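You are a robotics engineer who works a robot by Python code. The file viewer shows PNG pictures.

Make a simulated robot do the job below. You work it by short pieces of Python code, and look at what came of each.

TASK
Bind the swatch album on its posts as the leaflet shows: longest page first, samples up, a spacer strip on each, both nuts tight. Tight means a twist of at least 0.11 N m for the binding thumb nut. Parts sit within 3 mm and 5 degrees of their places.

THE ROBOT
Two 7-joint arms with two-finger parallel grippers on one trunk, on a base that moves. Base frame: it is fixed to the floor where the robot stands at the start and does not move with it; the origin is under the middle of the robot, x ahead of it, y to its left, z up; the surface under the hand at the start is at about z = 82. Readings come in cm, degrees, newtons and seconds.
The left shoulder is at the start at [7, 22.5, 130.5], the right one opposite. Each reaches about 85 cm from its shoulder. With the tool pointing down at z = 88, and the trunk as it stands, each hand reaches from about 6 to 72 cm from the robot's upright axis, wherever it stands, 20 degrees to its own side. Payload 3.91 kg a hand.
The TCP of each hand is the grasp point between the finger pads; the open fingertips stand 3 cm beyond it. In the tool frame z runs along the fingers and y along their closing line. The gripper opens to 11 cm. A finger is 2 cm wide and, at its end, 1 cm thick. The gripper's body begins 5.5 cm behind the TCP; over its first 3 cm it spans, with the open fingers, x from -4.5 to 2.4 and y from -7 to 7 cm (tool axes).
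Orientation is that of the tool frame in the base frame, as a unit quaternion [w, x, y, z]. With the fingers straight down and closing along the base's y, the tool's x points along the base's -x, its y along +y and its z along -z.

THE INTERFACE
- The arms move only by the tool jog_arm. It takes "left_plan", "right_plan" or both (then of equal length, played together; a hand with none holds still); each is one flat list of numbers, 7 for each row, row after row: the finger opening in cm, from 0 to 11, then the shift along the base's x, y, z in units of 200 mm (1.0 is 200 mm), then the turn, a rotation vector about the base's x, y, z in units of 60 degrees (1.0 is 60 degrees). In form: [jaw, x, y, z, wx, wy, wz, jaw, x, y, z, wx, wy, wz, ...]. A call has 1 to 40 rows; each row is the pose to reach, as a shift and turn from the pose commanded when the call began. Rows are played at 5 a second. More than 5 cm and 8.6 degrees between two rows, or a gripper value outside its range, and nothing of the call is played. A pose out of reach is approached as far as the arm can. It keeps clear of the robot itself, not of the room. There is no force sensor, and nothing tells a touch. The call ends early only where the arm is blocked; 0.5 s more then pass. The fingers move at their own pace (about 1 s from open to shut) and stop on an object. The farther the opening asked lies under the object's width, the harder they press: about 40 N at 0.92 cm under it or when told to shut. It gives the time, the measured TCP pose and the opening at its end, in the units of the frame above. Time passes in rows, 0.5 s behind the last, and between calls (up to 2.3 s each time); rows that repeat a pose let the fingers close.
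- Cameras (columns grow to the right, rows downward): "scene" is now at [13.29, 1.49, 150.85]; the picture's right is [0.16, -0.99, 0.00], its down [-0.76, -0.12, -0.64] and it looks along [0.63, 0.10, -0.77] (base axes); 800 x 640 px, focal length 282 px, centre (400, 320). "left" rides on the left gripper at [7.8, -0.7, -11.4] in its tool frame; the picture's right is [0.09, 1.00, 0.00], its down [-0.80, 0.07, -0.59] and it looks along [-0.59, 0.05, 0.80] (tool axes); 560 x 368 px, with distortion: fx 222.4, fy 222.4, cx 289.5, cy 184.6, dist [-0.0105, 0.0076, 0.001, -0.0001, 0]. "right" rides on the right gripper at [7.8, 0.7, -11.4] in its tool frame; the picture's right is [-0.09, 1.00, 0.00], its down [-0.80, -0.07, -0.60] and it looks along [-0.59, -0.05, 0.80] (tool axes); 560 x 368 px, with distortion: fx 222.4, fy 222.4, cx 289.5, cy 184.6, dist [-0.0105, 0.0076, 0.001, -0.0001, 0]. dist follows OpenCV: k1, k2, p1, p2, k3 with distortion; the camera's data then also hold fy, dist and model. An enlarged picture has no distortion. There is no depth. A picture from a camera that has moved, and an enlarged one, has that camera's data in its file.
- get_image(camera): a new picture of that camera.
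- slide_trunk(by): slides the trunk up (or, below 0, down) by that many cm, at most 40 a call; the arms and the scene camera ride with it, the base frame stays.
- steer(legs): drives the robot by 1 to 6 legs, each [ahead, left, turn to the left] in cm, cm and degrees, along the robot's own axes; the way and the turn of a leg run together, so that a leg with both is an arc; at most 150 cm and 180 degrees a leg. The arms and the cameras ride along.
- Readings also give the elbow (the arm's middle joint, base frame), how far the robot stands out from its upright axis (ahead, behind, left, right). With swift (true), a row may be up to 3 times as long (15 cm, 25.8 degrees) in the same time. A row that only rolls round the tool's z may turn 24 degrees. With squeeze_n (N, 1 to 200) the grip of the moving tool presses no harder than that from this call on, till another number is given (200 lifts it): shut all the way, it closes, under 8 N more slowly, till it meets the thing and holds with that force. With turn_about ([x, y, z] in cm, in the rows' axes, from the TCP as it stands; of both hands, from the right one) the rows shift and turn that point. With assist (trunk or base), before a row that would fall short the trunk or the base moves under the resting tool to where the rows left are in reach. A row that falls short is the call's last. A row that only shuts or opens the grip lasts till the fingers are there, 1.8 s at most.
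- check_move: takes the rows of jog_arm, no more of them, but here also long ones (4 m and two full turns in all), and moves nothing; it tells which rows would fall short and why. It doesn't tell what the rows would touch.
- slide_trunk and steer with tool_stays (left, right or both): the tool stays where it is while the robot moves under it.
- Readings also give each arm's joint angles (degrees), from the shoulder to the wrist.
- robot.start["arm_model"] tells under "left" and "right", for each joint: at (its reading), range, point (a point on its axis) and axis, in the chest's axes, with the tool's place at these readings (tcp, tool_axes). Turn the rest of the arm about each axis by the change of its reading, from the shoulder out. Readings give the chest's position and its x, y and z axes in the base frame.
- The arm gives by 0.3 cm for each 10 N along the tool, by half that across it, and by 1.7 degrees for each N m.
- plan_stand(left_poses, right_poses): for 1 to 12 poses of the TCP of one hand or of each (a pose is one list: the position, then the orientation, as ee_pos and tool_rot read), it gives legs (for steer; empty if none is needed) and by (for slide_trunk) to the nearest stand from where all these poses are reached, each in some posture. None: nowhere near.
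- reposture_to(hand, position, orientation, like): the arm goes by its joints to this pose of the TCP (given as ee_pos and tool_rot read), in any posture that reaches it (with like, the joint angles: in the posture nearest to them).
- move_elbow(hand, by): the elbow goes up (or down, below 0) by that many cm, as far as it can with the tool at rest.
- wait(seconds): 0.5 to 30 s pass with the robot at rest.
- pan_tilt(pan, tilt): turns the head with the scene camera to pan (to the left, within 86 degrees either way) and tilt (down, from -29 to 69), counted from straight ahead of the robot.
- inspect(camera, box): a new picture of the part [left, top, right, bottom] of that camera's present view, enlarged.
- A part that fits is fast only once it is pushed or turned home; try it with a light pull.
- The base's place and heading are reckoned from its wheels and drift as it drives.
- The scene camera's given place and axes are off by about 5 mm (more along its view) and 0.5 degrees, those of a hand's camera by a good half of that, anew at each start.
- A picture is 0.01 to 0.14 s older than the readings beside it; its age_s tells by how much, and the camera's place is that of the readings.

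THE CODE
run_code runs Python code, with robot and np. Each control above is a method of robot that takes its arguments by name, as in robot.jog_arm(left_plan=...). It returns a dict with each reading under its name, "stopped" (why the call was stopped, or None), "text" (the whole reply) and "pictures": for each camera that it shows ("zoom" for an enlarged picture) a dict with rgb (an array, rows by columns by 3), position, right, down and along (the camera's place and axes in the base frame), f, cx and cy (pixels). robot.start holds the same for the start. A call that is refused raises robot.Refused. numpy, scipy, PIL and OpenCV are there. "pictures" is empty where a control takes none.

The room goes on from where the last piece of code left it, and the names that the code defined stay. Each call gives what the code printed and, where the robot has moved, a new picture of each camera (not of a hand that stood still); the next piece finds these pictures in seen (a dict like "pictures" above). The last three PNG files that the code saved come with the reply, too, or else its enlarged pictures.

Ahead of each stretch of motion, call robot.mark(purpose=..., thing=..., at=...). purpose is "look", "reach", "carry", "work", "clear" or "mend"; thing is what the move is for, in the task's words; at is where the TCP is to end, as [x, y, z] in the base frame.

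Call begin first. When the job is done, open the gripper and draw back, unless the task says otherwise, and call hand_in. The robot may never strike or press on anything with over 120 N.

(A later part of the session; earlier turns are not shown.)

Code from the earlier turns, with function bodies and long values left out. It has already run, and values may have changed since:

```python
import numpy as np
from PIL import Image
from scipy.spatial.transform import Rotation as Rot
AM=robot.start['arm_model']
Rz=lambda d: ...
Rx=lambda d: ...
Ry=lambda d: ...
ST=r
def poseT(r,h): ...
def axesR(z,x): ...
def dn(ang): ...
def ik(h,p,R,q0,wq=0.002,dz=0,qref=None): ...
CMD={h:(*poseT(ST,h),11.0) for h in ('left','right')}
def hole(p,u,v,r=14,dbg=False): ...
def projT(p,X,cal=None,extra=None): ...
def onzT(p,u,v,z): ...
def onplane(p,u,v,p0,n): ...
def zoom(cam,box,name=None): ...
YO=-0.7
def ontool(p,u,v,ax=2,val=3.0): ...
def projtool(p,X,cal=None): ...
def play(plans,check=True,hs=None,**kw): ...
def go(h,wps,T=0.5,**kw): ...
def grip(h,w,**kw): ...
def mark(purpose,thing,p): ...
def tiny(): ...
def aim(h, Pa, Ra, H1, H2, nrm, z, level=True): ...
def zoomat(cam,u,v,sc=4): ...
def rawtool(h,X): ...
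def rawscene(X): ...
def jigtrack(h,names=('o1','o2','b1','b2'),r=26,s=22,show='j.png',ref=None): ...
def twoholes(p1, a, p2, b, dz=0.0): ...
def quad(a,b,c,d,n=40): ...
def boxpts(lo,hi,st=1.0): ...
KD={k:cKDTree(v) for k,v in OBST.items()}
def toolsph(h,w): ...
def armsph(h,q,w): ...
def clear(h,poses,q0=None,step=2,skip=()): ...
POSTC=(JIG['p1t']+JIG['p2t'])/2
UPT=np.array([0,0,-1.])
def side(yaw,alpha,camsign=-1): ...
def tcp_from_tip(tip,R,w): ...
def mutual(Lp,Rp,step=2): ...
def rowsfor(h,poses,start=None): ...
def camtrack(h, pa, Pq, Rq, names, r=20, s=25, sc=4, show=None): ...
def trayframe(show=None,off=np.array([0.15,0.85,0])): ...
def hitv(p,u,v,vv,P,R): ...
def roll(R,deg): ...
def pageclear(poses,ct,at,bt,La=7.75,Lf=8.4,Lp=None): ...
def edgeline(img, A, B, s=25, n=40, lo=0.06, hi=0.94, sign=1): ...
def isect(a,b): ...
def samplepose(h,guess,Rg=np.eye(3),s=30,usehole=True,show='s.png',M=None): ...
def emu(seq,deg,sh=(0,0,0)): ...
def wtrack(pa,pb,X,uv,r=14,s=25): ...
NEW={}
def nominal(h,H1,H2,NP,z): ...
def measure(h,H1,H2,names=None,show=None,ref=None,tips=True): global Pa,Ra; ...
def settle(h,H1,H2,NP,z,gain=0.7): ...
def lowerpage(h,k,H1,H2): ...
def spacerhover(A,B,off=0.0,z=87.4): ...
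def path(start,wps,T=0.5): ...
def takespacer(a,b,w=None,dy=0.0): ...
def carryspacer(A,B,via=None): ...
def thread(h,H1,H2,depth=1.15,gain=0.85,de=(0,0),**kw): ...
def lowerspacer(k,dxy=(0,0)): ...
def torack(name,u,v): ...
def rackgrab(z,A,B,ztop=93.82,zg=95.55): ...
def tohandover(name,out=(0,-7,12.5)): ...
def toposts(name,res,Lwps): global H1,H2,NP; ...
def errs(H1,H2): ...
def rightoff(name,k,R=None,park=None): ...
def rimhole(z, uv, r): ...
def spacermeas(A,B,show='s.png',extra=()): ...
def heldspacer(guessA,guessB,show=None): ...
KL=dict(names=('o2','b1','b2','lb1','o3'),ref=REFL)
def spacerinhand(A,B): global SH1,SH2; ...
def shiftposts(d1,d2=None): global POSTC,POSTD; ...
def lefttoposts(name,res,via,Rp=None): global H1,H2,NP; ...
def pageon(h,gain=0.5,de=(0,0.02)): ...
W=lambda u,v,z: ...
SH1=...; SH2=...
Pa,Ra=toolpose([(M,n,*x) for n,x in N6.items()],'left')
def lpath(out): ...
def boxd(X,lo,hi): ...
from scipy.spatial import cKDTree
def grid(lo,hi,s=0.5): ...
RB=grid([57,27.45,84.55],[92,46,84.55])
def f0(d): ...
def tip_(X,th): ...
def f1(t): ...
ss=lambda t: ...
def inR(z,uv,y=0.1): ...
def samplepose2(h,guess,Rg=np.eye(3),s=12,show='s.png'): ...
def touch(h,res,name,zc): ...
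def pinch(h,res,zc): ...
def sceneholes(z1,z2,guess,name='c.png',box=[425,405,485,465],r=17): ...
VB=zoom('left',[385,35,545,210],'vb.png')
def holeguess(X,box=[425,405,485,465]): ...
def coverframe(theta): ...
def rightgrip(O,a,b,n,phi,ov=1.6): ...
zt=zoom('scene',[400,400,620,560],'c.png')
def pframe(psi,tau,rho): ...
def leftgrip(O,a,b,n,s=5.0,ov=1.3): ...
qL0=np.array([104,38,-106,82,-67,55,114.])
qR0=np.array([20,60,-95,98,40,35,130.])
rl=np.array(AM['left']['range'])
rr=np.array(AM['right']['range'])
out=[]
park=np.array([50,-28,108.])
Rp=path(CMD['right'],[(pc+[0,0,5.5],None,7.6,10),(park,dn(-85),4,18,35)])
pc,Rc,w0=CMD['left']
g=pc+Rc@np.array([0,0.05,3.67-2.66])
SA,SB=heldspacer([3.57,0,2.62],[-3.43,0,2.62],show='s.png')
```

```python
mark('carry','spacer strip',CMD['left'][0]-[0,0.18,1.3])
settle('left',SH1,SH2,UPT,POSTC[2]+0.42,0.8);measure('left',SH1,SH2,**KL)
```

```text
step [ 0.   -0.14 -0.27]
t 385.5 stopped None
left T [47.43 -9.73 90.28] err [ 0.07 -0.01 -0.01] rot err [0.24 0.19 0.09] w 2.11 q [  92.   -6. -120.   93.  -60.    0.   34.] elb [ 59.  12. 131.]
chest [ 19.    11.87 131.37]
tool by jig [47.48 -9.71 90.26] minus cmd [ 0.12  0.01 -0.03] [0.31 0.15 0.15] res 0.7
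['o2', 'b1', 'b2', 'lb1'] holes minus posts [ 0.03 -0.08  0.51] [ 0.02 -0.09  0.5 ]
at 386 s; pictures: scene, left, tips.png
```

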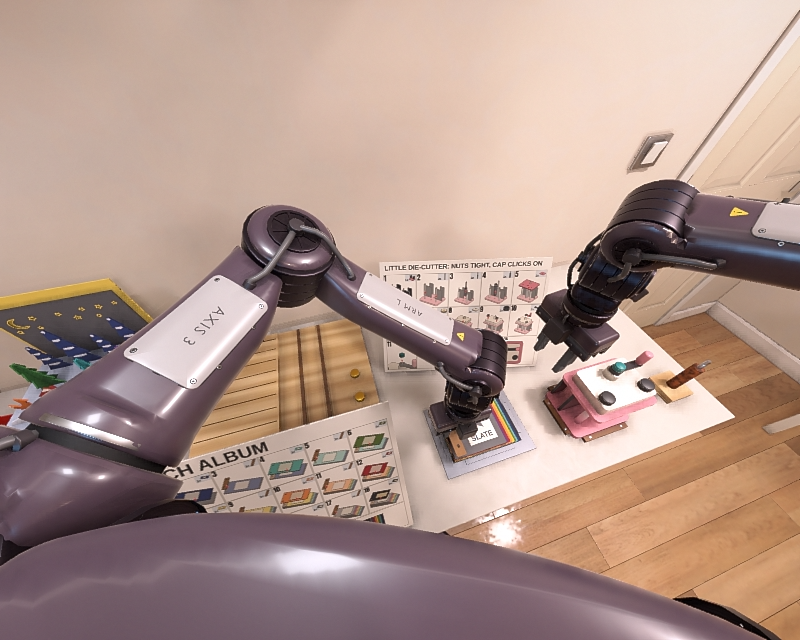

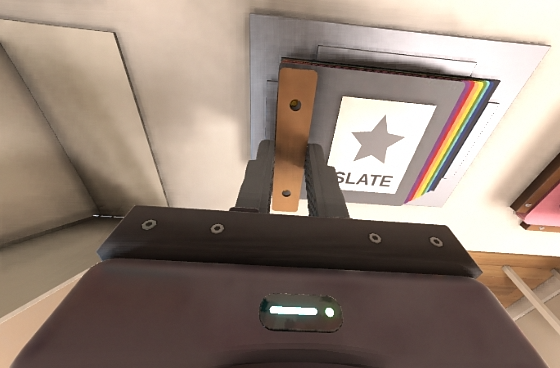

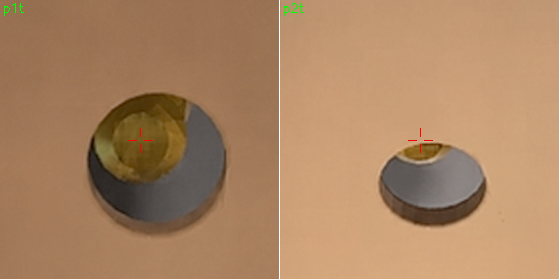

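```python
thread('left',SH1,SH2,depth=0.64,gain=0.75,**KL);zoom('scene',[420,390,520,470],'c.png');print(Pa[2]-2.94)
```

```text
t 387.0 stopped None
left T [47.5  -9.67 89.25] err [ 0.16 -0.01  0.1 ] rot err [0.24 0.19 0.09] w 2.11 q [  91.   -6. -121.   92.  -59.   -1.   33.] elb [ 59.  12. 131.]
chest [ 19.01  11.88 131.37]
tool by jig [47.48 -9.59 89.03] minus cmd [ 0.14  0.07 -0.12] [0.29 0.2  0.13] res 0.4
['b1', 'b2', 'lb1'] holes minus posts [ 0.03  0.04 -0.72] [ 0.01  0.04 -0.73]
86.08735419309549
at 387 s; pictures: scene, left, tips.png, c.png
```

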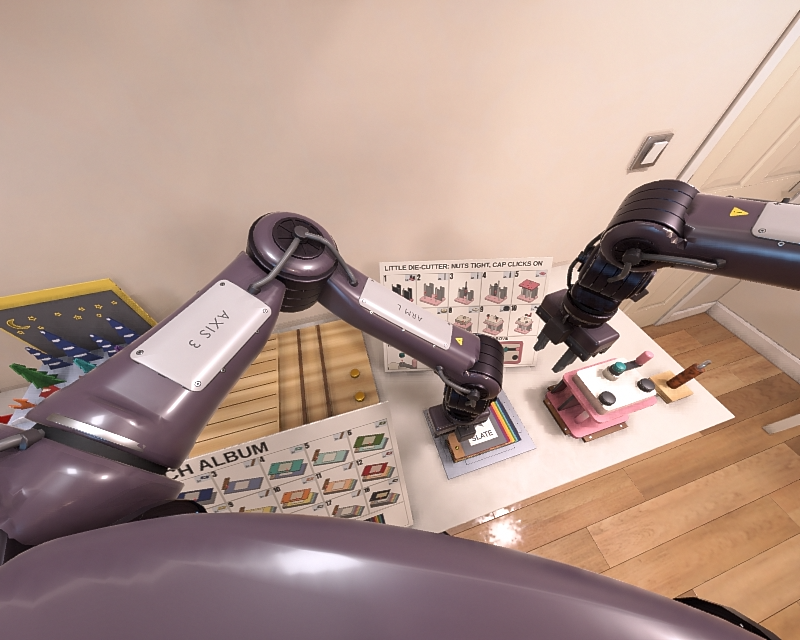

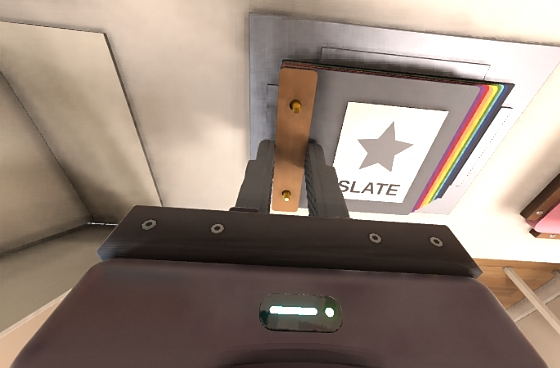

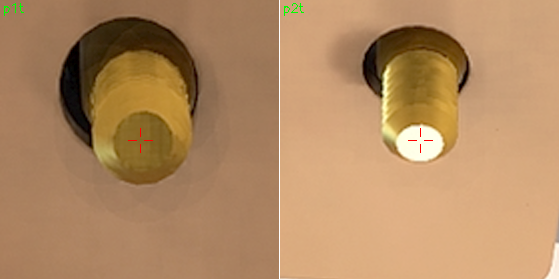

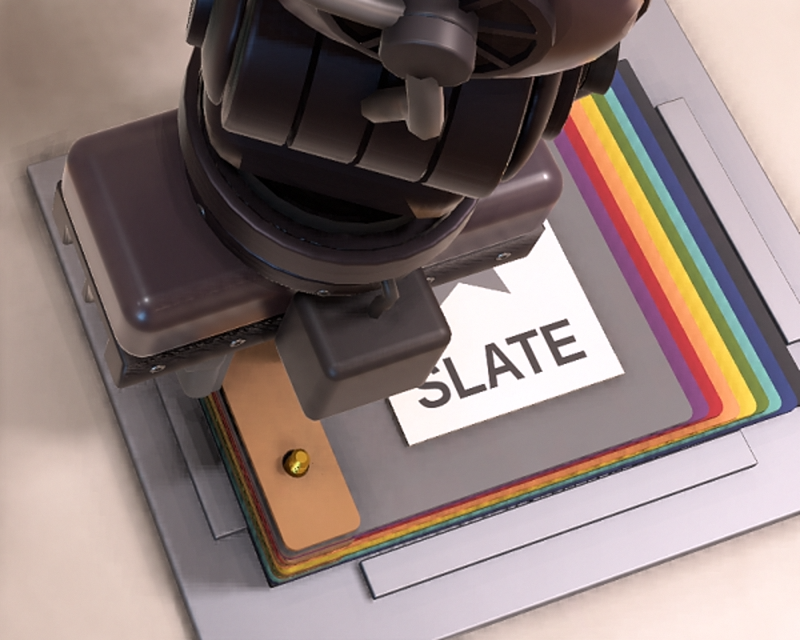

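```python
mark('clear','spacer strip',CMD['left'][0]+[0,0,6]);grip('left',3.0)
zoom('left',[220,30,400,215],'c.png')
for n_,uv,z_ in [('top near-left',(460,52),93.82),('top far-left',(468,55),93.82),('top near-right',(264,347),93.82),('top far-right',(272,349),93.82),('slot left',(278,24),84.55),('slot right',(181,246),84.55),('wall',(372,0),82),('wall',(190,362),82),('wall',(216,297),82)]:
    print(n_,onzT(VB,*uv,z_))
Image.fromarray((255*(np.asarray(VB['rgb'])/255.)**0.8).astype(np.uint8)).resize((1120,736),Image.BICUBIC).save('vb.png')
```

```text
t 387.9 stopped None
left T [47.46 -9.64 89.26] err [0.12 0.02 0.11] rot err [0.36 0.18 0.09] w 3.03 q [  91.   -6. -121.   92.  -59.   -1.   33.] elb [ 59.  12. 131.]
chest [ 19.01  11.89 131.37]
top near-left [88.8  42.67 93.82]
top far-left [89.1  42.62 93.82]
top near-right [88.4  30.97 93.82]
top far-right [88.81 30.89 93.82]
slot left [88.49 42.66 84.55]
slot right [88.24 31.14 84.55]
wall [94.16 43.92 82.  ]
wall [94.27 19.84 82.  ]
wall [93.76 26.09 82.  ]
at 388 s; pictures: scene, left, c.png, vb.png
```

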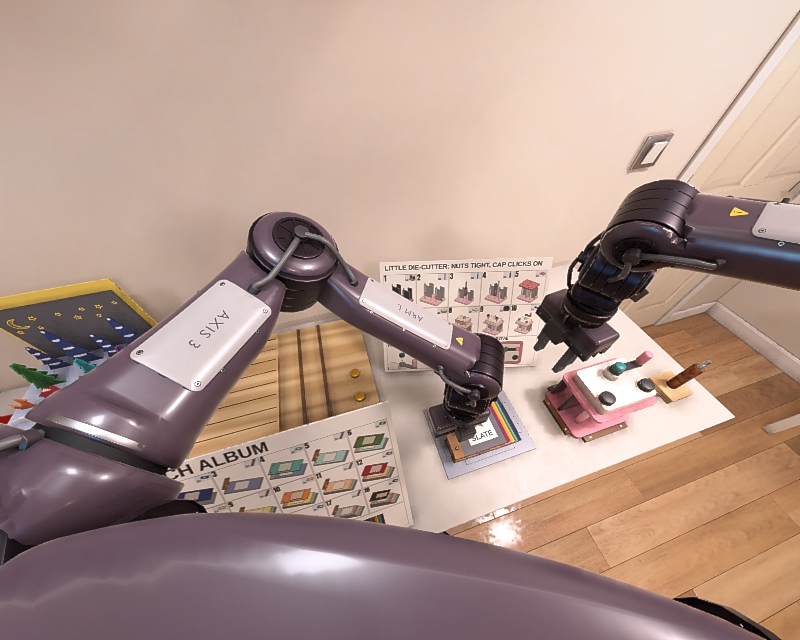

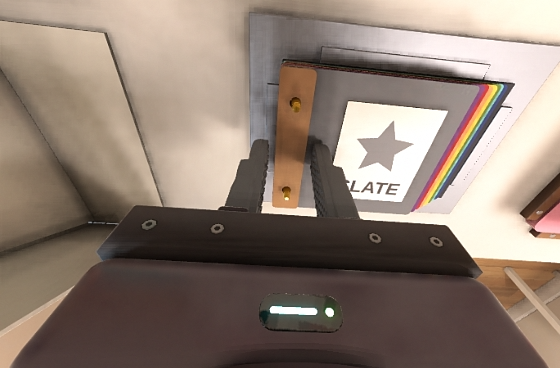

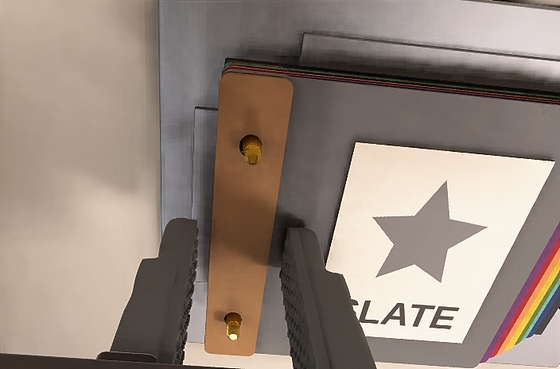

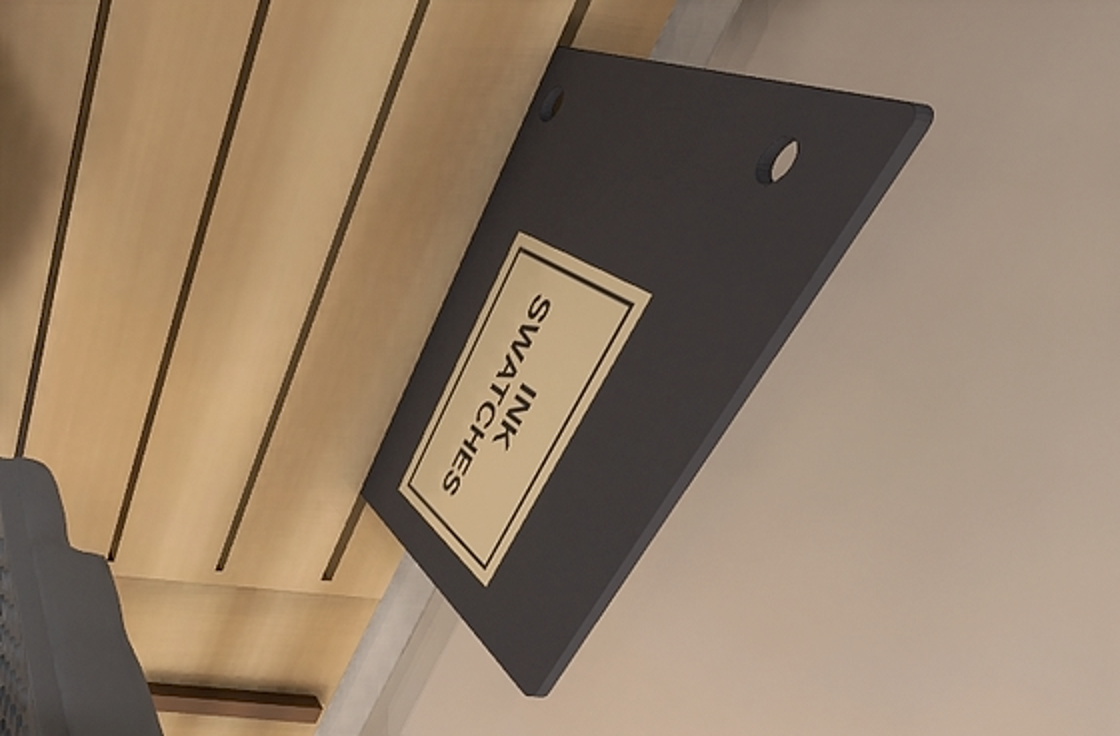

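```python
pc=CMD['left'][0];hv=np.array([88.15,35.0,98.6]);RC_=Ry(-1.2)@dn(90+YO-0.6)
mark('reach','black cover',[88.2,35,95.6])
Lp=path(CMD['left'],[(pc+[0,0,5],None,3,10),([58,-6,99],dn(15),3,20),([78,21,103],dn(70),2.4,22),(hv+[-0.7,-1,2.0],RC_,2.4,18),(hv,None,2.4,5)])
clear('left',Lp,skip=('posts',));r=play({'left':Lp})
zl=zoom('left',[205,20,375,210],'zl.png')
```

```text
left 23 rows; ikerr 0.0 joint margin (11, 5) {'leaf1': (5.8, 'body', 4), 'diorama': (3.0, 'camera', 22), 'rack': (4.0, 'finger', 22), 'wall': (0.5, 'body', 22)} q end [ 103.   57. -130.   63.  -66.   19.   32.]
t 393.6 stopped None
left T [88.3  34.83 98.48] err [ 0.15 -0.17 -0.12] rot err [-0.    0.14  0.19] w 2.42 q [ 103.   58. -128.   64.  -68.   17.   33.] elb [ 61.  44. 134.]
chest [ 18.97  12.15 131.44]
at 394 s; pictures: scene, left, zl.png
```

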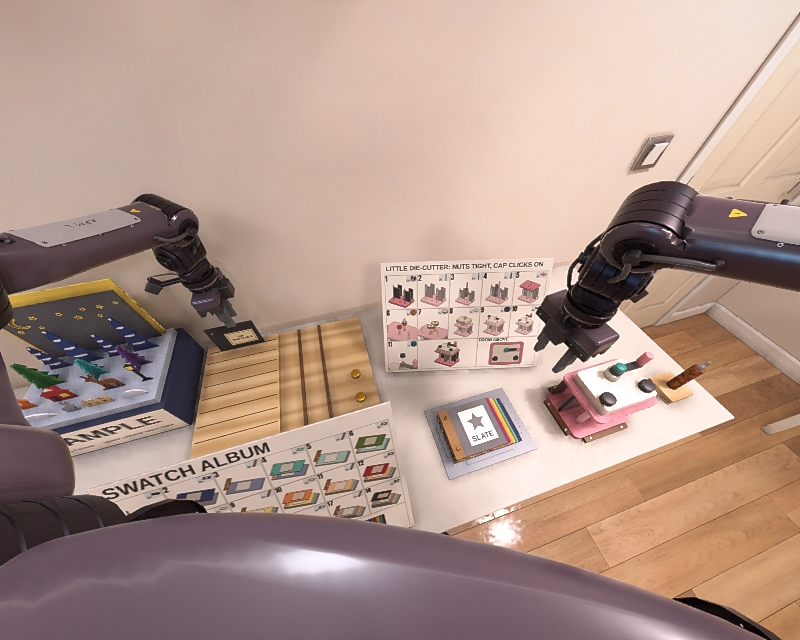

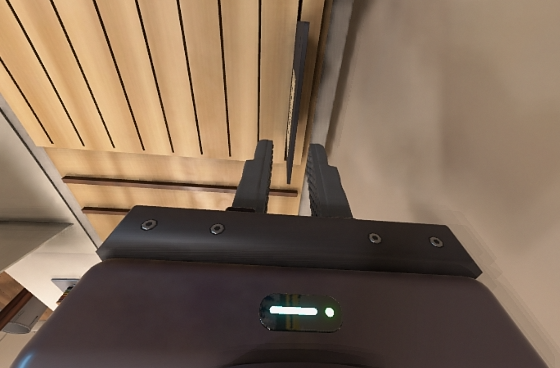

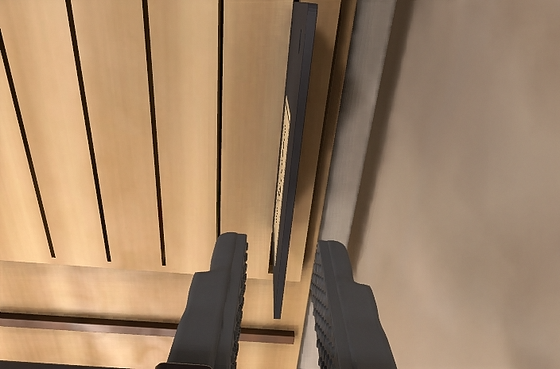

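```python
pc,Rc,_=CMD['left'];zt=(poseT(ST,'left')[0][2]+pc[2])/2-93.82
a_=ontool(zl,312,4,2,zt);b_=ontool(zl,277,318,2,zt);print(a_,b_,np.linalg.norm(a_-b_),ontool(zl,318,6,2,zt)-ontool(zl,306,5,2,zt))
yaw=np.degrees((a_[1]-b_[1])/(a_[0]-b_[0]));print(yaw)
g=pc+Rc[:,2]*3.1+Rc[:,1]*0.05
go('left',[(g,Rc@Rz(yaw),None,5)],T=0.4);grip('left',0,squeeze_n=200)
zl2=zoom('left',[205,20,375,210],'zl.png');zs=zoom('scene',[195,290,285,362],'zs.png')
```

```text
[7.77 0.24 4.72] [-3.94  0.21  4.72] 11.716188769058851 [0.01 0.36 0.  ]
0.15014285233977964
t 395.1 stopped None
left T [88.39 35.02 95.58] err [0.12 0.02 0.08] rot err [-0.01  0.14  0.34] w 2.42 q [  96.   57. -122.   61.  -66.   15.   31.] elb [ 61.  43. 132.]
chest [ 19.08  12.21 131.11]
t 395.9 stopped None
left T [88.37 35.   95.55] err [0.1  0.   0.05] rot err [-0.    0.14  0.17] w 0.17 q [  96.   57. -122.   61.  -66.   15.   31.] elb [ 61.  43. 132.]
chest [ 19.09  12.2  131.12]
at 396 s; pictures: scene, left, zl.png, zs.png
```

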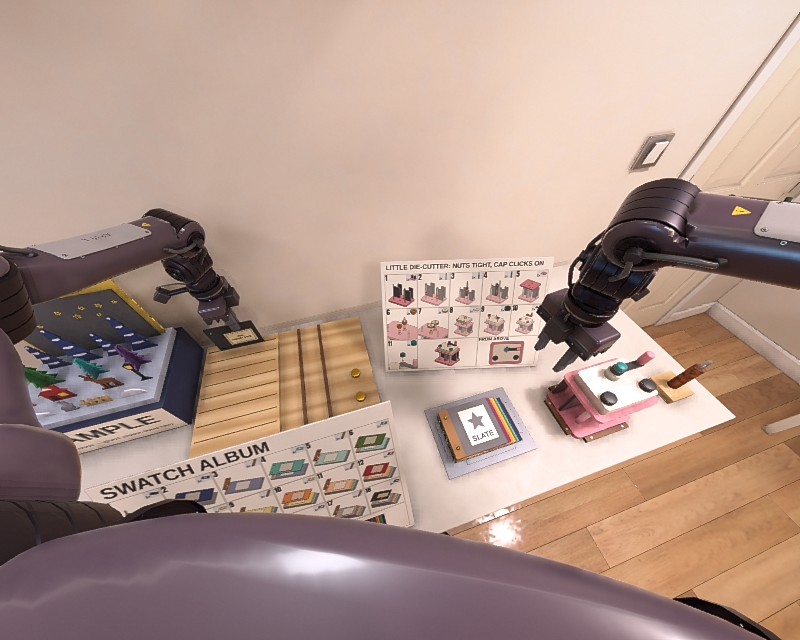

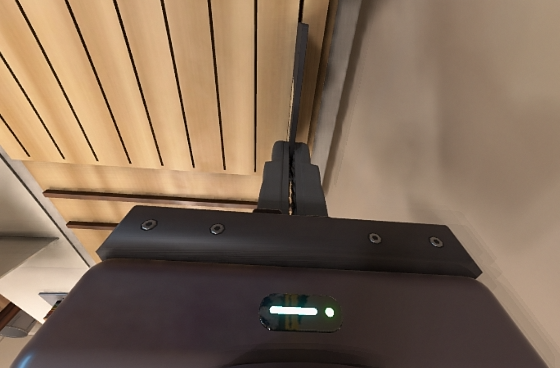

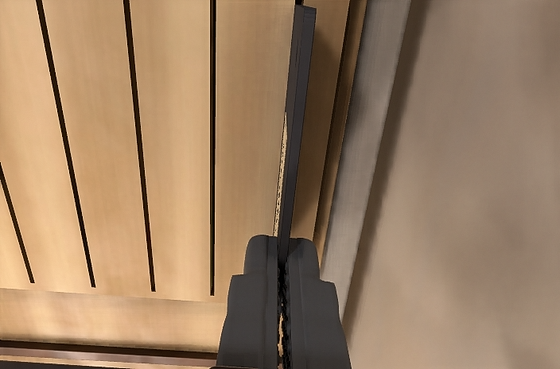

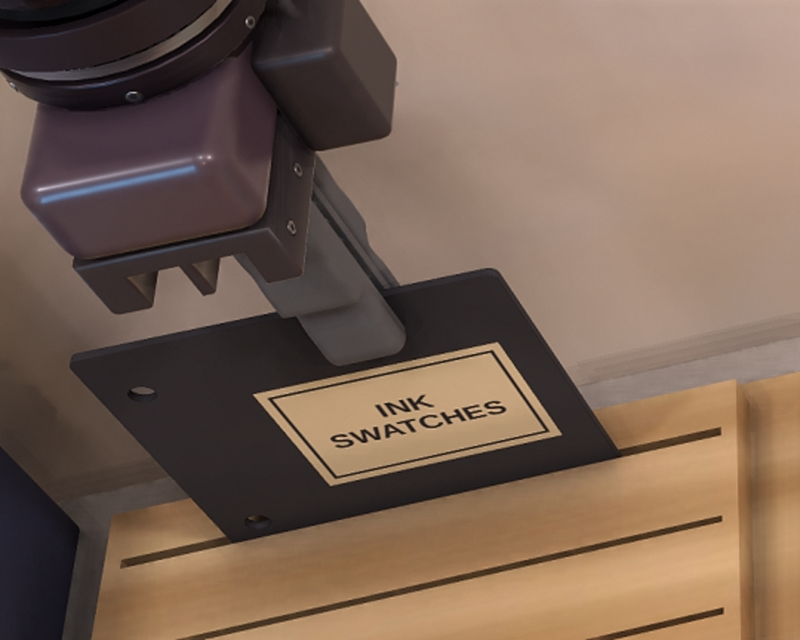

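```python
KD['rack']=cKDTree(RB)
CO=np.array([54,-4,111.]);ca,cb,cn=pframe(35,20,20)
PLc,RLc=leftgrip(CO,ca,cb,cn,s=6.7,ov=1.32);PRc,RRc=rightgrip(CO,ca,cb,cn,30,ov=1.7)
print(PLc,PRc,RRc.round(2),cn)
p0,R0,_=CMD['left']
def slerp(A,B,s): return Rot.from_rotvec(s*Rot.from_matrix(B@A.T).as_rotvec()).as_matrix()@A
Lp=path(CMD['left'],[(p0-R0[:,2]*3.5,None,0,6),(p0+[-5,-10,11],slerp(R0,RLc,0.15),0,16),([72,9,114],slerp(R0,RLc,0.6),0,18,32),(PLc,RLc,0,16,30)])
pre=PRc-RRc[:,2]*5.0
Rp=path(CMD['right'],[([48,-26,112],Rx(25)@dn(-150),3,14,38),(pre-RRc[:,2]*3,slerp(Rx(25)@dn(-150),RRc,0.85),3,14,38),(pre,RRc,3,6,30)])
clear('left',Lp);clear('right',Rp);mutual(Lp,Rp)
pageclear(Lp,np.array([6.7,0,7.18]),np.array([1.,0,0]),np.array([0,0,-1.]),La=1.1,Lf=10.7)
G=np.array([[x,0,z] for x in np.linspace(-4,7.8,8) for z in np.linspace(1.7,12.7,8)]);dd=[]
for i in range(max(len(Lp),len(Rp))):
    p,R,w=Lp[min(i,len(Lp)-1)];a=Rp[min(i,len(Rp)-1)];S=toolsph('right',a[2]);Y=a[0]+S[:,:3]@a[1].T;X=p+G@R.T;dd.append((np.linalg.norm(X[:,None]-Y[None],axis=2)-S[None,:,3]).min())
print(np.round(dd,1))
```

```text
[ 62.5   -5.74 115.61] [ 53.74 -16.26 112.19] [[-0.77 -0.46  0.45]
 [ 0.46  0.1   0.89]
 [-0.45  0.88  0.14]] [-0.46  0.1   0.88]
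left 22 rows; ikerr 0.0 joint margin (0, 5) {'diorama': (3.0, 'camera', 2), 'wall': (0.4, 'body', 0)} q end [ 83.  39. -83.  82. -64.  61.  99.]
right 23 rows; ikerr 0.0 joint margin (6, 5) {'cutter': (4.0, 'wrist', 20)} q end [ 55.  72. -88. 103.  13.  62. 132.]
arm to arm (17.1, 'finger', 'finger', 22)
page {'leaf1': (5.7, 18), 'diorama': (4.7, 0), 'rack': (0.3, 2), 'z': (1.1, 0)}
[68.5 68.4 68.1 67.5 66.  63.6 61.1 58.6 56.  52.6 48.  43.3 38.6 34.  29.6 25.4 21.5 17.4 13.4  9.5  6.6  5.3  5.1]
at 396 s; pictures: none, as the robot has not moved
```

```python
mark('carry','black cover',PLc)
r=play({'left':Lp,'right':Rp})
if r:
    zr=zoom('right',[200,0,380,215],'zr.png');zs=zoom('scene',[370,280,530,408],'zs.png')
```

```text
t 402.5 stopped None
left T [ 62.6   -5.87 115.72] err [ 0.11 -0.13  0.11] rot err [0.   0.08 0.07] w 0.18 q [ 86.  40. -89.  85. -55.  62. 105.] elb [ 64.  35. 130.]
right T [ 51.27 -20.65 111.61] err [-0.25  0.03  0.09] rot err [ 0.37 -0.21 -0.2 ] w 3.39 q [ 56.  72. -90. 103.  15.  62. 132.] elb [ 10. -40. 125.]
chest [ 18.96  12.12 131.32]
at 403 s; pictures: scene, right, left, zr.png, zs.png
```

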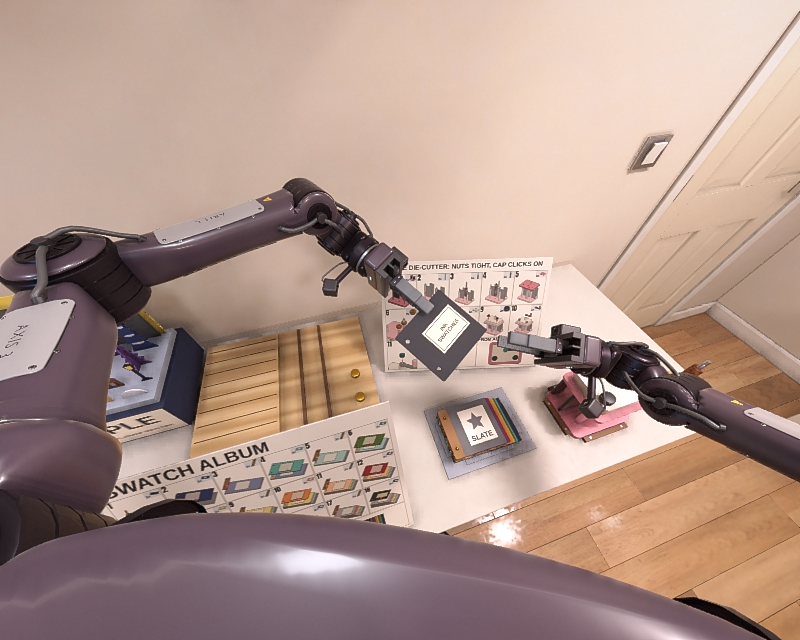

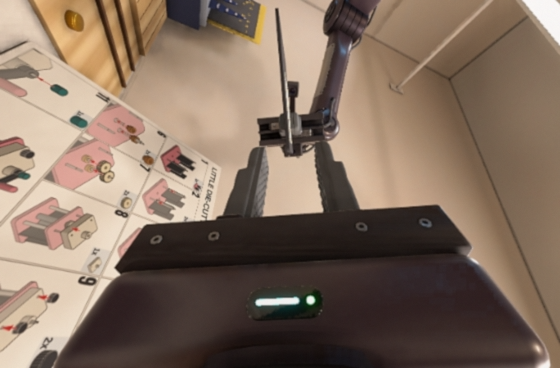

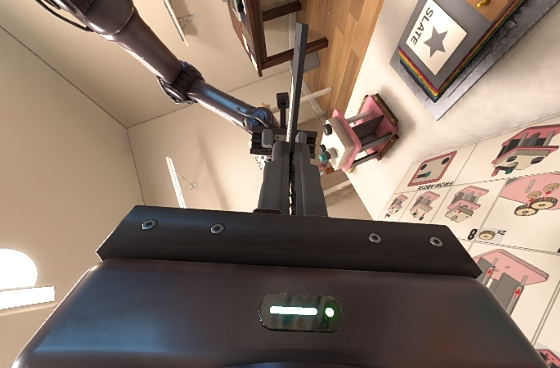

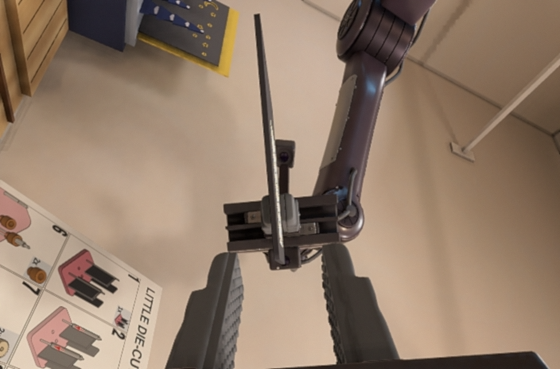

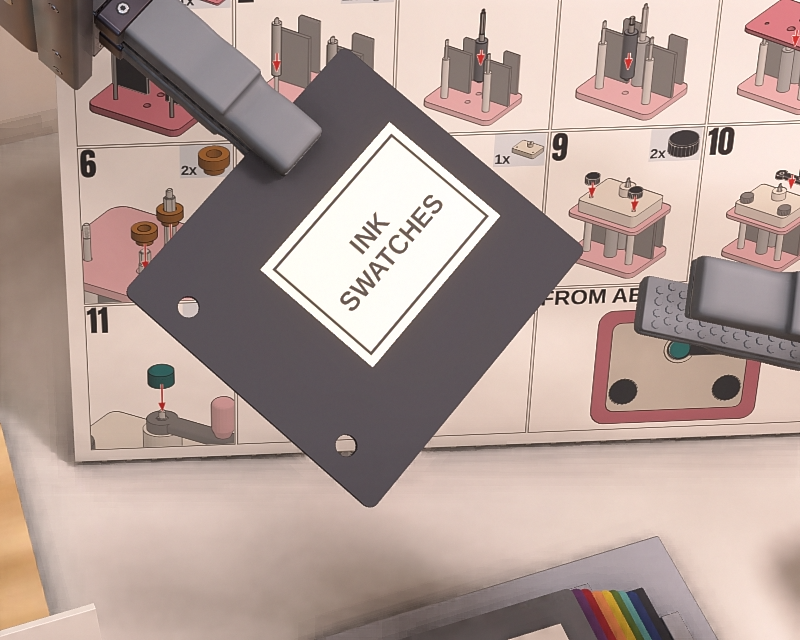

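```python
print(CMD['right'][2])
Pl,Rl=poseT(ST,'left')[:2];P,R=poseT(ST,'right')[:2]
n_=-Rl[:,1];p_top=Pl+n_*0.175
pts={'h1':hole(zs,188,307,11),'h2':hole(zs,346,445,11),'L1':(260,269),'L2':(390,122),'L3':(500,216),'L4':(373,367),'cTL':(124,291),'cTR':(344,43),'cBR':(587,255),'cBL':(371,511)}
W={k:onplane(zs,*uv,p_top,n_) for k,uv in pts.items()}
O_=(W['h1']+W['h2'])/2;b_=(W['h1']-W['h2']);print('holes apart',np.linalg.norm(b_));sc=7.0/np.linalg.norm(b_);b_/=np.linalg.norm(b_);a_=np.cross(n_,b_)
CM={k:np.array([(X-O_)@a_,(X-O_)@b_,0])*sc for k,X in W.items()}
for k in CM: print(k,CM[k].round(2),'in right tool',(R.T@(W[k]-P)).round(2),'left tool',(Rl.T@(W[k]-Pl)).round(2))
w=ST['right_width']
for X in ([1,-w/2,3],[-1,-w/2,3]): print('lower tip',projT(zs,P+R@np.array(X)))
print('left tip',projT(zs,Pl+Rl@np.array([1,-0.175-1.1,3])),projT(zs,Pl+Rl@np.array([-1,-0.175-1.1,3])))
for k in ('cBL','cBR','cTR'): print(k,projtool(zr,R.T@(W[k]-P)),projtool(zr,R.T@(W[k]-n_*0.35-P)))
z2=zoom('right',[255,115,330,175],'z2.png')
for k in ('cBR','cTR'): print(k,projtool(z2,R.T@(W[k]-P)),projtool(z2,R.T@(W[k]-n_*0.35-P)))
```

```text
3.0
holes apart 6.943122558855154
h1 [0.  3.5 0. ] in right tool [ 3.91 -0.07 19.03] left tool [ 6.79 -0.17  3.49]
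h2 [ 0.  -3.5  0. ] in right tool [ 7.31 -0.03 12.97] left tool [ 6.75 -0.18 10.43]
L1 [-2.62  2.5   0.  ] in right tool [ 2.13 -0.07 16.89] left tool [ 4.18 -0.18  4.46]
L2 [-9.65  2.43  0.  ] in right tool [-3.92 -0.06 13.42] left tool [-2.79 -0.18  4.49]
L3 [-9.59 -2.58  0.  ] in right tool [-1.44 -0.03  9.12] left tool [-2.76 -0.18  9.46]
L4 [-2.6  -2.55  0.  ] in right tool [ 4.59 -0.04 12.54] left tool [ 4.18 -0.18  9.47]
cTL [1.03 5.49 0.  ] in right tool [ 3.84 -0.08 21.25] left tool [ 7.82 -0.18  1.52]
cTR [-10.81   5.49   0.  ] in right tool [-6.4  -0.08 15.51] left tool [-3.92 -0.18  1.45]
cBR [-10.53  -5.72   0.  ] in right tool [-0.74 -0.01  5.95] left tool [-3.71 -0.18 12.57]
cBL [ 1.14 -5.51  0.  ] in right tool [ 9.26 -0.02 11.78] left tool [ 7.87 -0.18 12.43]
lower tip [[644.82 327.67]]
lower tip [[652.27 272.86]]
left tip [[292.09 165.64]] [[329.91 122.99]]
cBL [[262.81   8.09]] [[255.52   8.93]]
cBR [[281.88 252.99]] [[275.03 253.56]]
cTR [[286.63 262.27]] [[282.27 262.63]]
cBR [[271.86 197.61]] [[247.26 199.66]]
cTR [[288.92 230.95]] [[273.25 232.24]]
at 403 s; pictures: z2.png
```

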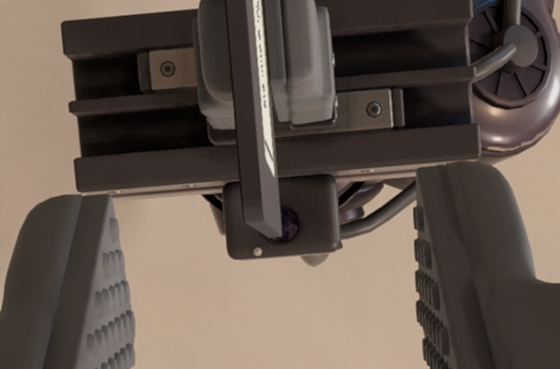

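```python
pc,Rc,w0=CMD['right'];g=pc+Rc@np.array([-0.2,-0.22,4.95]);mark('reach','black cover',g)
go('right',[(pc+Rc@np.array([-0.2,-0.2,3.0]),None,2.2,6),(g,None,1.5,3.5)],T=0.4)
z2=zoom('right',[255,115,330,175],'z2.png');zs=zoom('scene',[390,285,530,397],'zs.png')
```

```text
t 404.6 stopped None
right T [ 53.88 -16.35 112.41] err [-0.09  0.06  0.33] rot err [ 0.14 -0.31 -0.08] w 1.51 q [ 59.  68. -92. 106.  14.  55. 131.] elb [ 13. -40. 124.]
chest [ 18.98  12.13 131.3 ]
at 405 s; pictures: scene, right, z2.png, zs.png
```

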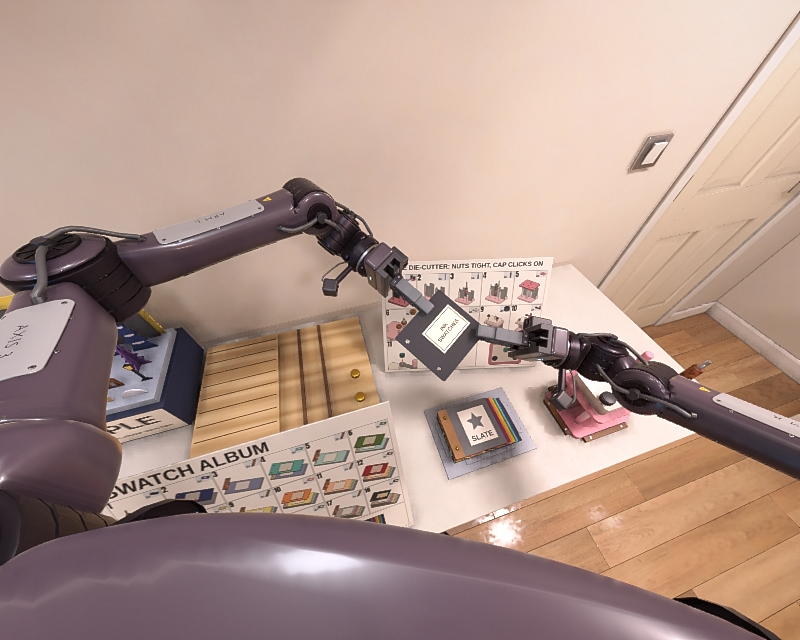

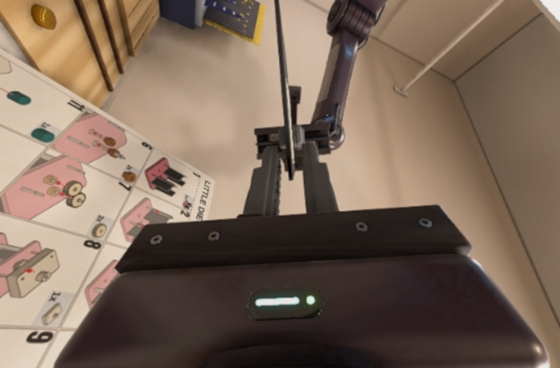

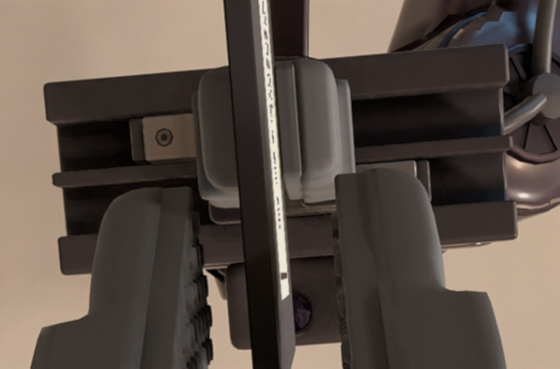

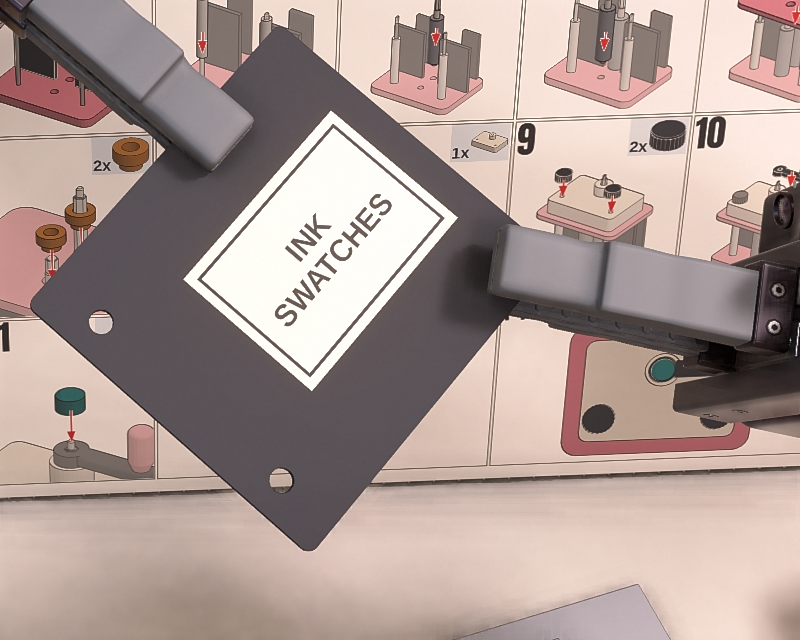

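```python
grip('right',0,squeeze_n=200)
zs=zoom('scene',[390,285,530,397],'zs.png');zr=zoom('right',[200,0,380,215],'zr.png')
```

```text
t 405.3 stopped None
right T [ 53.89 -16.33 112.26] err [-0.08  0.08  0.18] rot err [ 0.37 -0.29  0.07] w 0.17 q [ 59.  68. -92. 106.  14.  55. 131.] elb [ 13. -40. 124.]
chest [ 18.98  12.13 131.3 ]
at 405 s; pictures: scene, right, zs.png, zr.png
```

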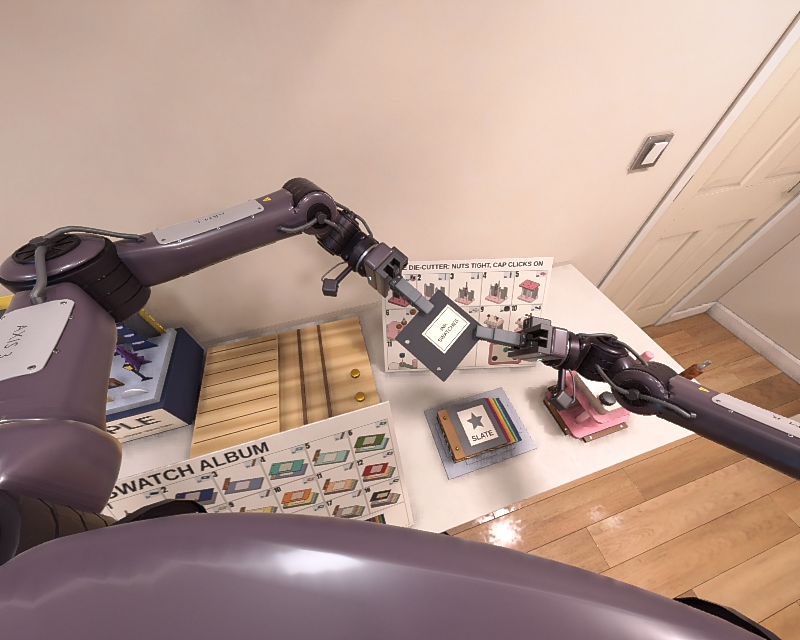

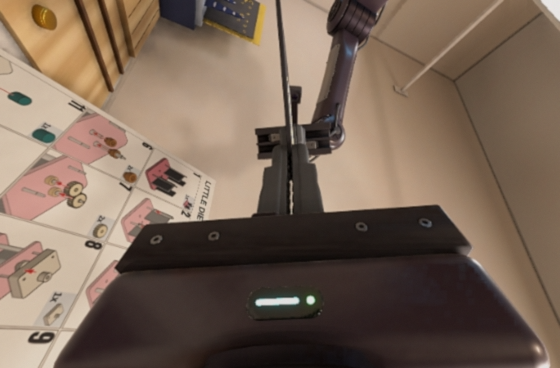

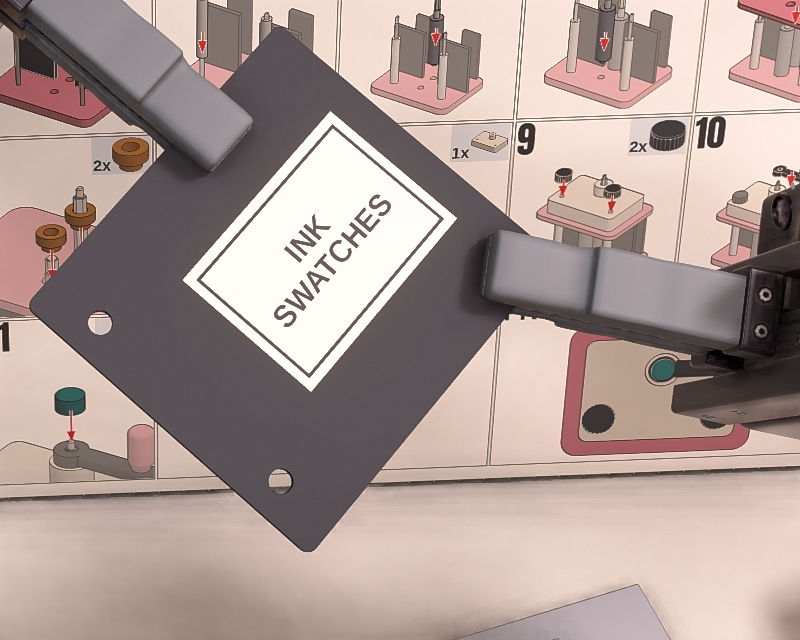

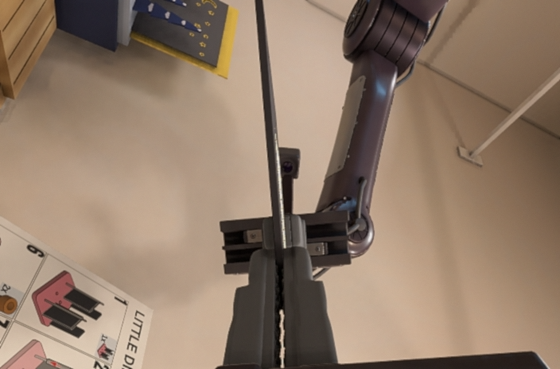

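```python
P,R=poseT(ST,'right')[:2];n_=R[:,1];p_top=P+n_*0.175
pts={'h1':hole(zs,99,323,12),'h2':hole(zs,280,481,12),'fA':(487,236),'fB':(480,297),'L1':(182,280),'L2':(331,111),'L3':(457,219),'L4':(311,391)}
W={k:R.T@(onplane(zs,*uv,p_top,n_)-P) for k,uv in pts.items()}
off=np.array([0,0.175,3.0])-(W['fA']+W['fB'])/2;print('offset',off,W['fA'],W['fB'])
sc=7.0/np.linalg.norm(W['h1']-W['h2']);print(sc)
f0_=np.array([0,0.175,3.0])
CH1=f0_+(W['h1']+off-f0_)*sc;CH2=f0_+(W['h2']+off-f0_)*sc;print(CH1,CH2)
def coverpose(z,theta=9.5,h1=None,h2=None,nt=(0,1.,0),dxy=(0,0)):
    h1=CH1 if h1 is None else h1;h2=CH2 if h2 is None else h2
    a,b,n=coverframe(theta);Rd=axesR(n,b)@axesR(np.array(nt),(h1-h2)/7).T
    return np.r_[POSTC[:2]+dxy,z]-Rd@((h1+h2)/2),Rd
pg,Rg=coverpose(87.08+0.35+0.9);print(pg,Rg.round(2),coverpose(86.83)[0])
pl,Rl,_=CMD['left'];NUT=[np.array([63.46,8.01,83.9]),np.array([70.39,7.83,83.9])]
nh=np.r_[NUT[0][:2],88.6]-[0.1,0,0];nR=dn(90)
Lp=path((pl,Rl,1.6),[(pl-Rl[:,2]*3.5,None,1.6,8),([67,5,108],slerp(Rl,nR,0.6),3.6,16,35),(nh+[0,0,5],nR,3.6,16,35),(nh,nR,3.6,7)])
pr,Rr_,_=CMD['right']
Rp=path(CMD['right'],[(None,None,0,-0.7),([45,-19,101],slerp(Rr_,Rg,0.7),0,12,25),(pg+[0,0,2.5],Rg,0,11,25),(pg,Rg,0,3.5)])
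clear('left',Lp);clear('right',Rp,skip=('posts',));mutual(Lp,Rp)
ot=(CH1+CH2)/2;bt=(CH1-CH2)/7;at=np.cross([0,1.,0],bt);pageclear(Rp,ot,at,bt,La=1.1,Lf=10.7,Lp=Lp)
clear('right',[(coverpose(86.83)[0],Rg,0)],q0=[20,60,-95,98,40,35,130.],skip=('posts',));tiny()
```

```text
offset [-0.15  0.   -0.03] [-0.79  0.17  3.07] [1.09 0.18 3.  ]
1.0076652332856348
[ 4.09  0.18 14.05] [7.52 0.18 7.95]
[ 40.64 -19.84  89.88] [[-0.48  0.    0.88]
 [ 0.87  0.17  0.47]
 [-0.14  0.99 -0.08]] [ 40.64 -19.84  88.38]
left 20 rows; ikerr 0.0 joint margin (17, 5) {} q end [  92.   34. -126.  103.  -56.   -5.   93.]
right 21 rows; ikerr 0.0 joint margin (31, 4) {'cutter': (1.7, 'wrist', 8), 'table': (2.3, 'body', 20)} q end [  27.   69. -105.  100.   48.   33.  133.]
arm to arm (12.4, 'finger', 'finger', 0)
page {'posts': (1.3, 20), 'z': (6.1, 20), 'left': (1.2, 0)}
right 1 rows; ikerr 0.0 joint margin (40, 5) {'cutter': (5.0, 'box', 0), 'table': (0.8, 'body', 0)} q end [ 18.  67. -94.  97.  44.  36. 132.]
at 405 s; pictures: t.png
```

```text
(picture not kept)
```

```python
Rp=path(CMD['right'],[(None,None,0,-0.7),([44,-18,108],slerp(Rr_,Rg,0.7),0,12,28),([41,-19.5,99],Rg,0,13,25),(pg+[0,0,2.5],Rg,0,11,25),(pg,Rg,0,3.5)])
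clear('right',Rp,skip=('posts',));mutual(Lp,Rp);pageclear(Rp,ot,at,bt,La=1.1,Lf=10.7,Lp=Lp)
print(robot.check_move(left_plan=rowsfor('left',Lp+[Lp[-1]]*(len(Rp)-len(Lp))),right_plan=rowsfor('right',Rp))['text']);tiny()
```

```text
right 22 rows; ikerr 0.0 joint margin (18, 4) {'cutter': (5.0, 'box', 21), 'table': (2.3, 'body', 21)} q end [  30.   69. -109.   99.   50.   33.  134.]
arm to arm (12.4, 'finger', 'finger', 0)
page {'leaf1': (7.9, 6), 'posts': (1.3, 21), 'z': (6.1, 21), 'left': (1.2, 0)}
every row is in reach
at 405 s; pictures: scene, t.png
```

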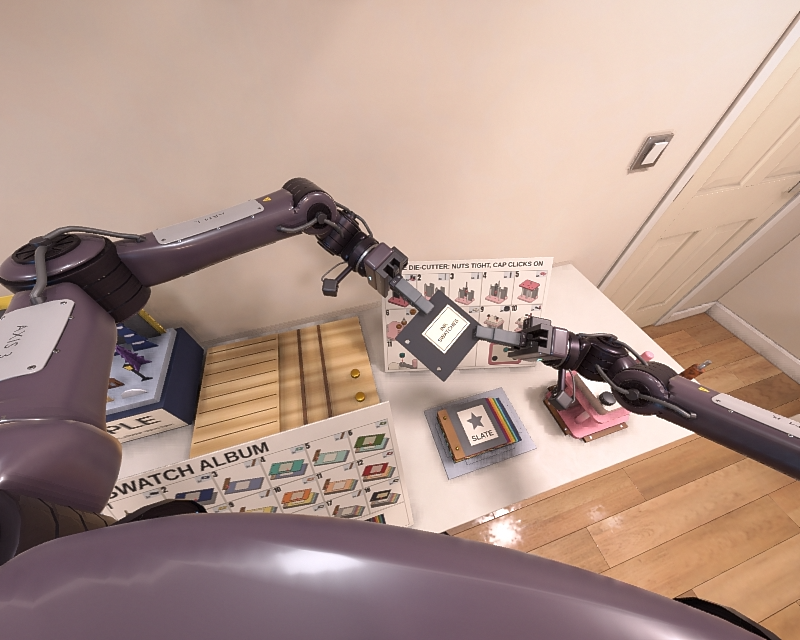

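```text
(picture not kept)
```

```python
ZP=zoom('scene',[420,405,490,480],'zp.png')
mark('carry','black cover',pg-[0,0,1.5]);grip('left',1.6)
r=play({'left':Lp,'right':Rp})
if r:
    zr=zoom('right',[235,0,335,110],'zr.png');zs=zoom('scene',[420,405,490,480],'zs.png')
```

```text
t 406.1 stopped None
left T [ 62.59  -5.85 115.68] err [ 0.09 -0.11  0.07] rot err [0.02 0.14 0.15] w 1.57 q [ 86.  41. -89.  85. -55.  63. 105.] elb [ 64.  35. 130.]
chest [ 18.98  12.13 131.3 ]
t 410.8 stopped None
left T [63.37  8.   88.64] err [ 0.01 -0.01  0.04] rot err [-0.15  0.17  0.1 ] w 3.56 q [  91.   35. -123.  103.  -57.   -7.   92.] elb [ 65.  32. 131.]
right T [ 40.26 -19.93  90.07] err [-0.38 -0.09  0.19] rot err [ 0.04 -0.43  0.  ] w 0.17 q [  30.   68. -110.   99.   52.   34.  134.] elb [  8. -38. 120.]
chest [ 18.75  12.05 131.44]
at 411 s; pictures: scene, right, left, zp.png, zr.png, zs.png
```

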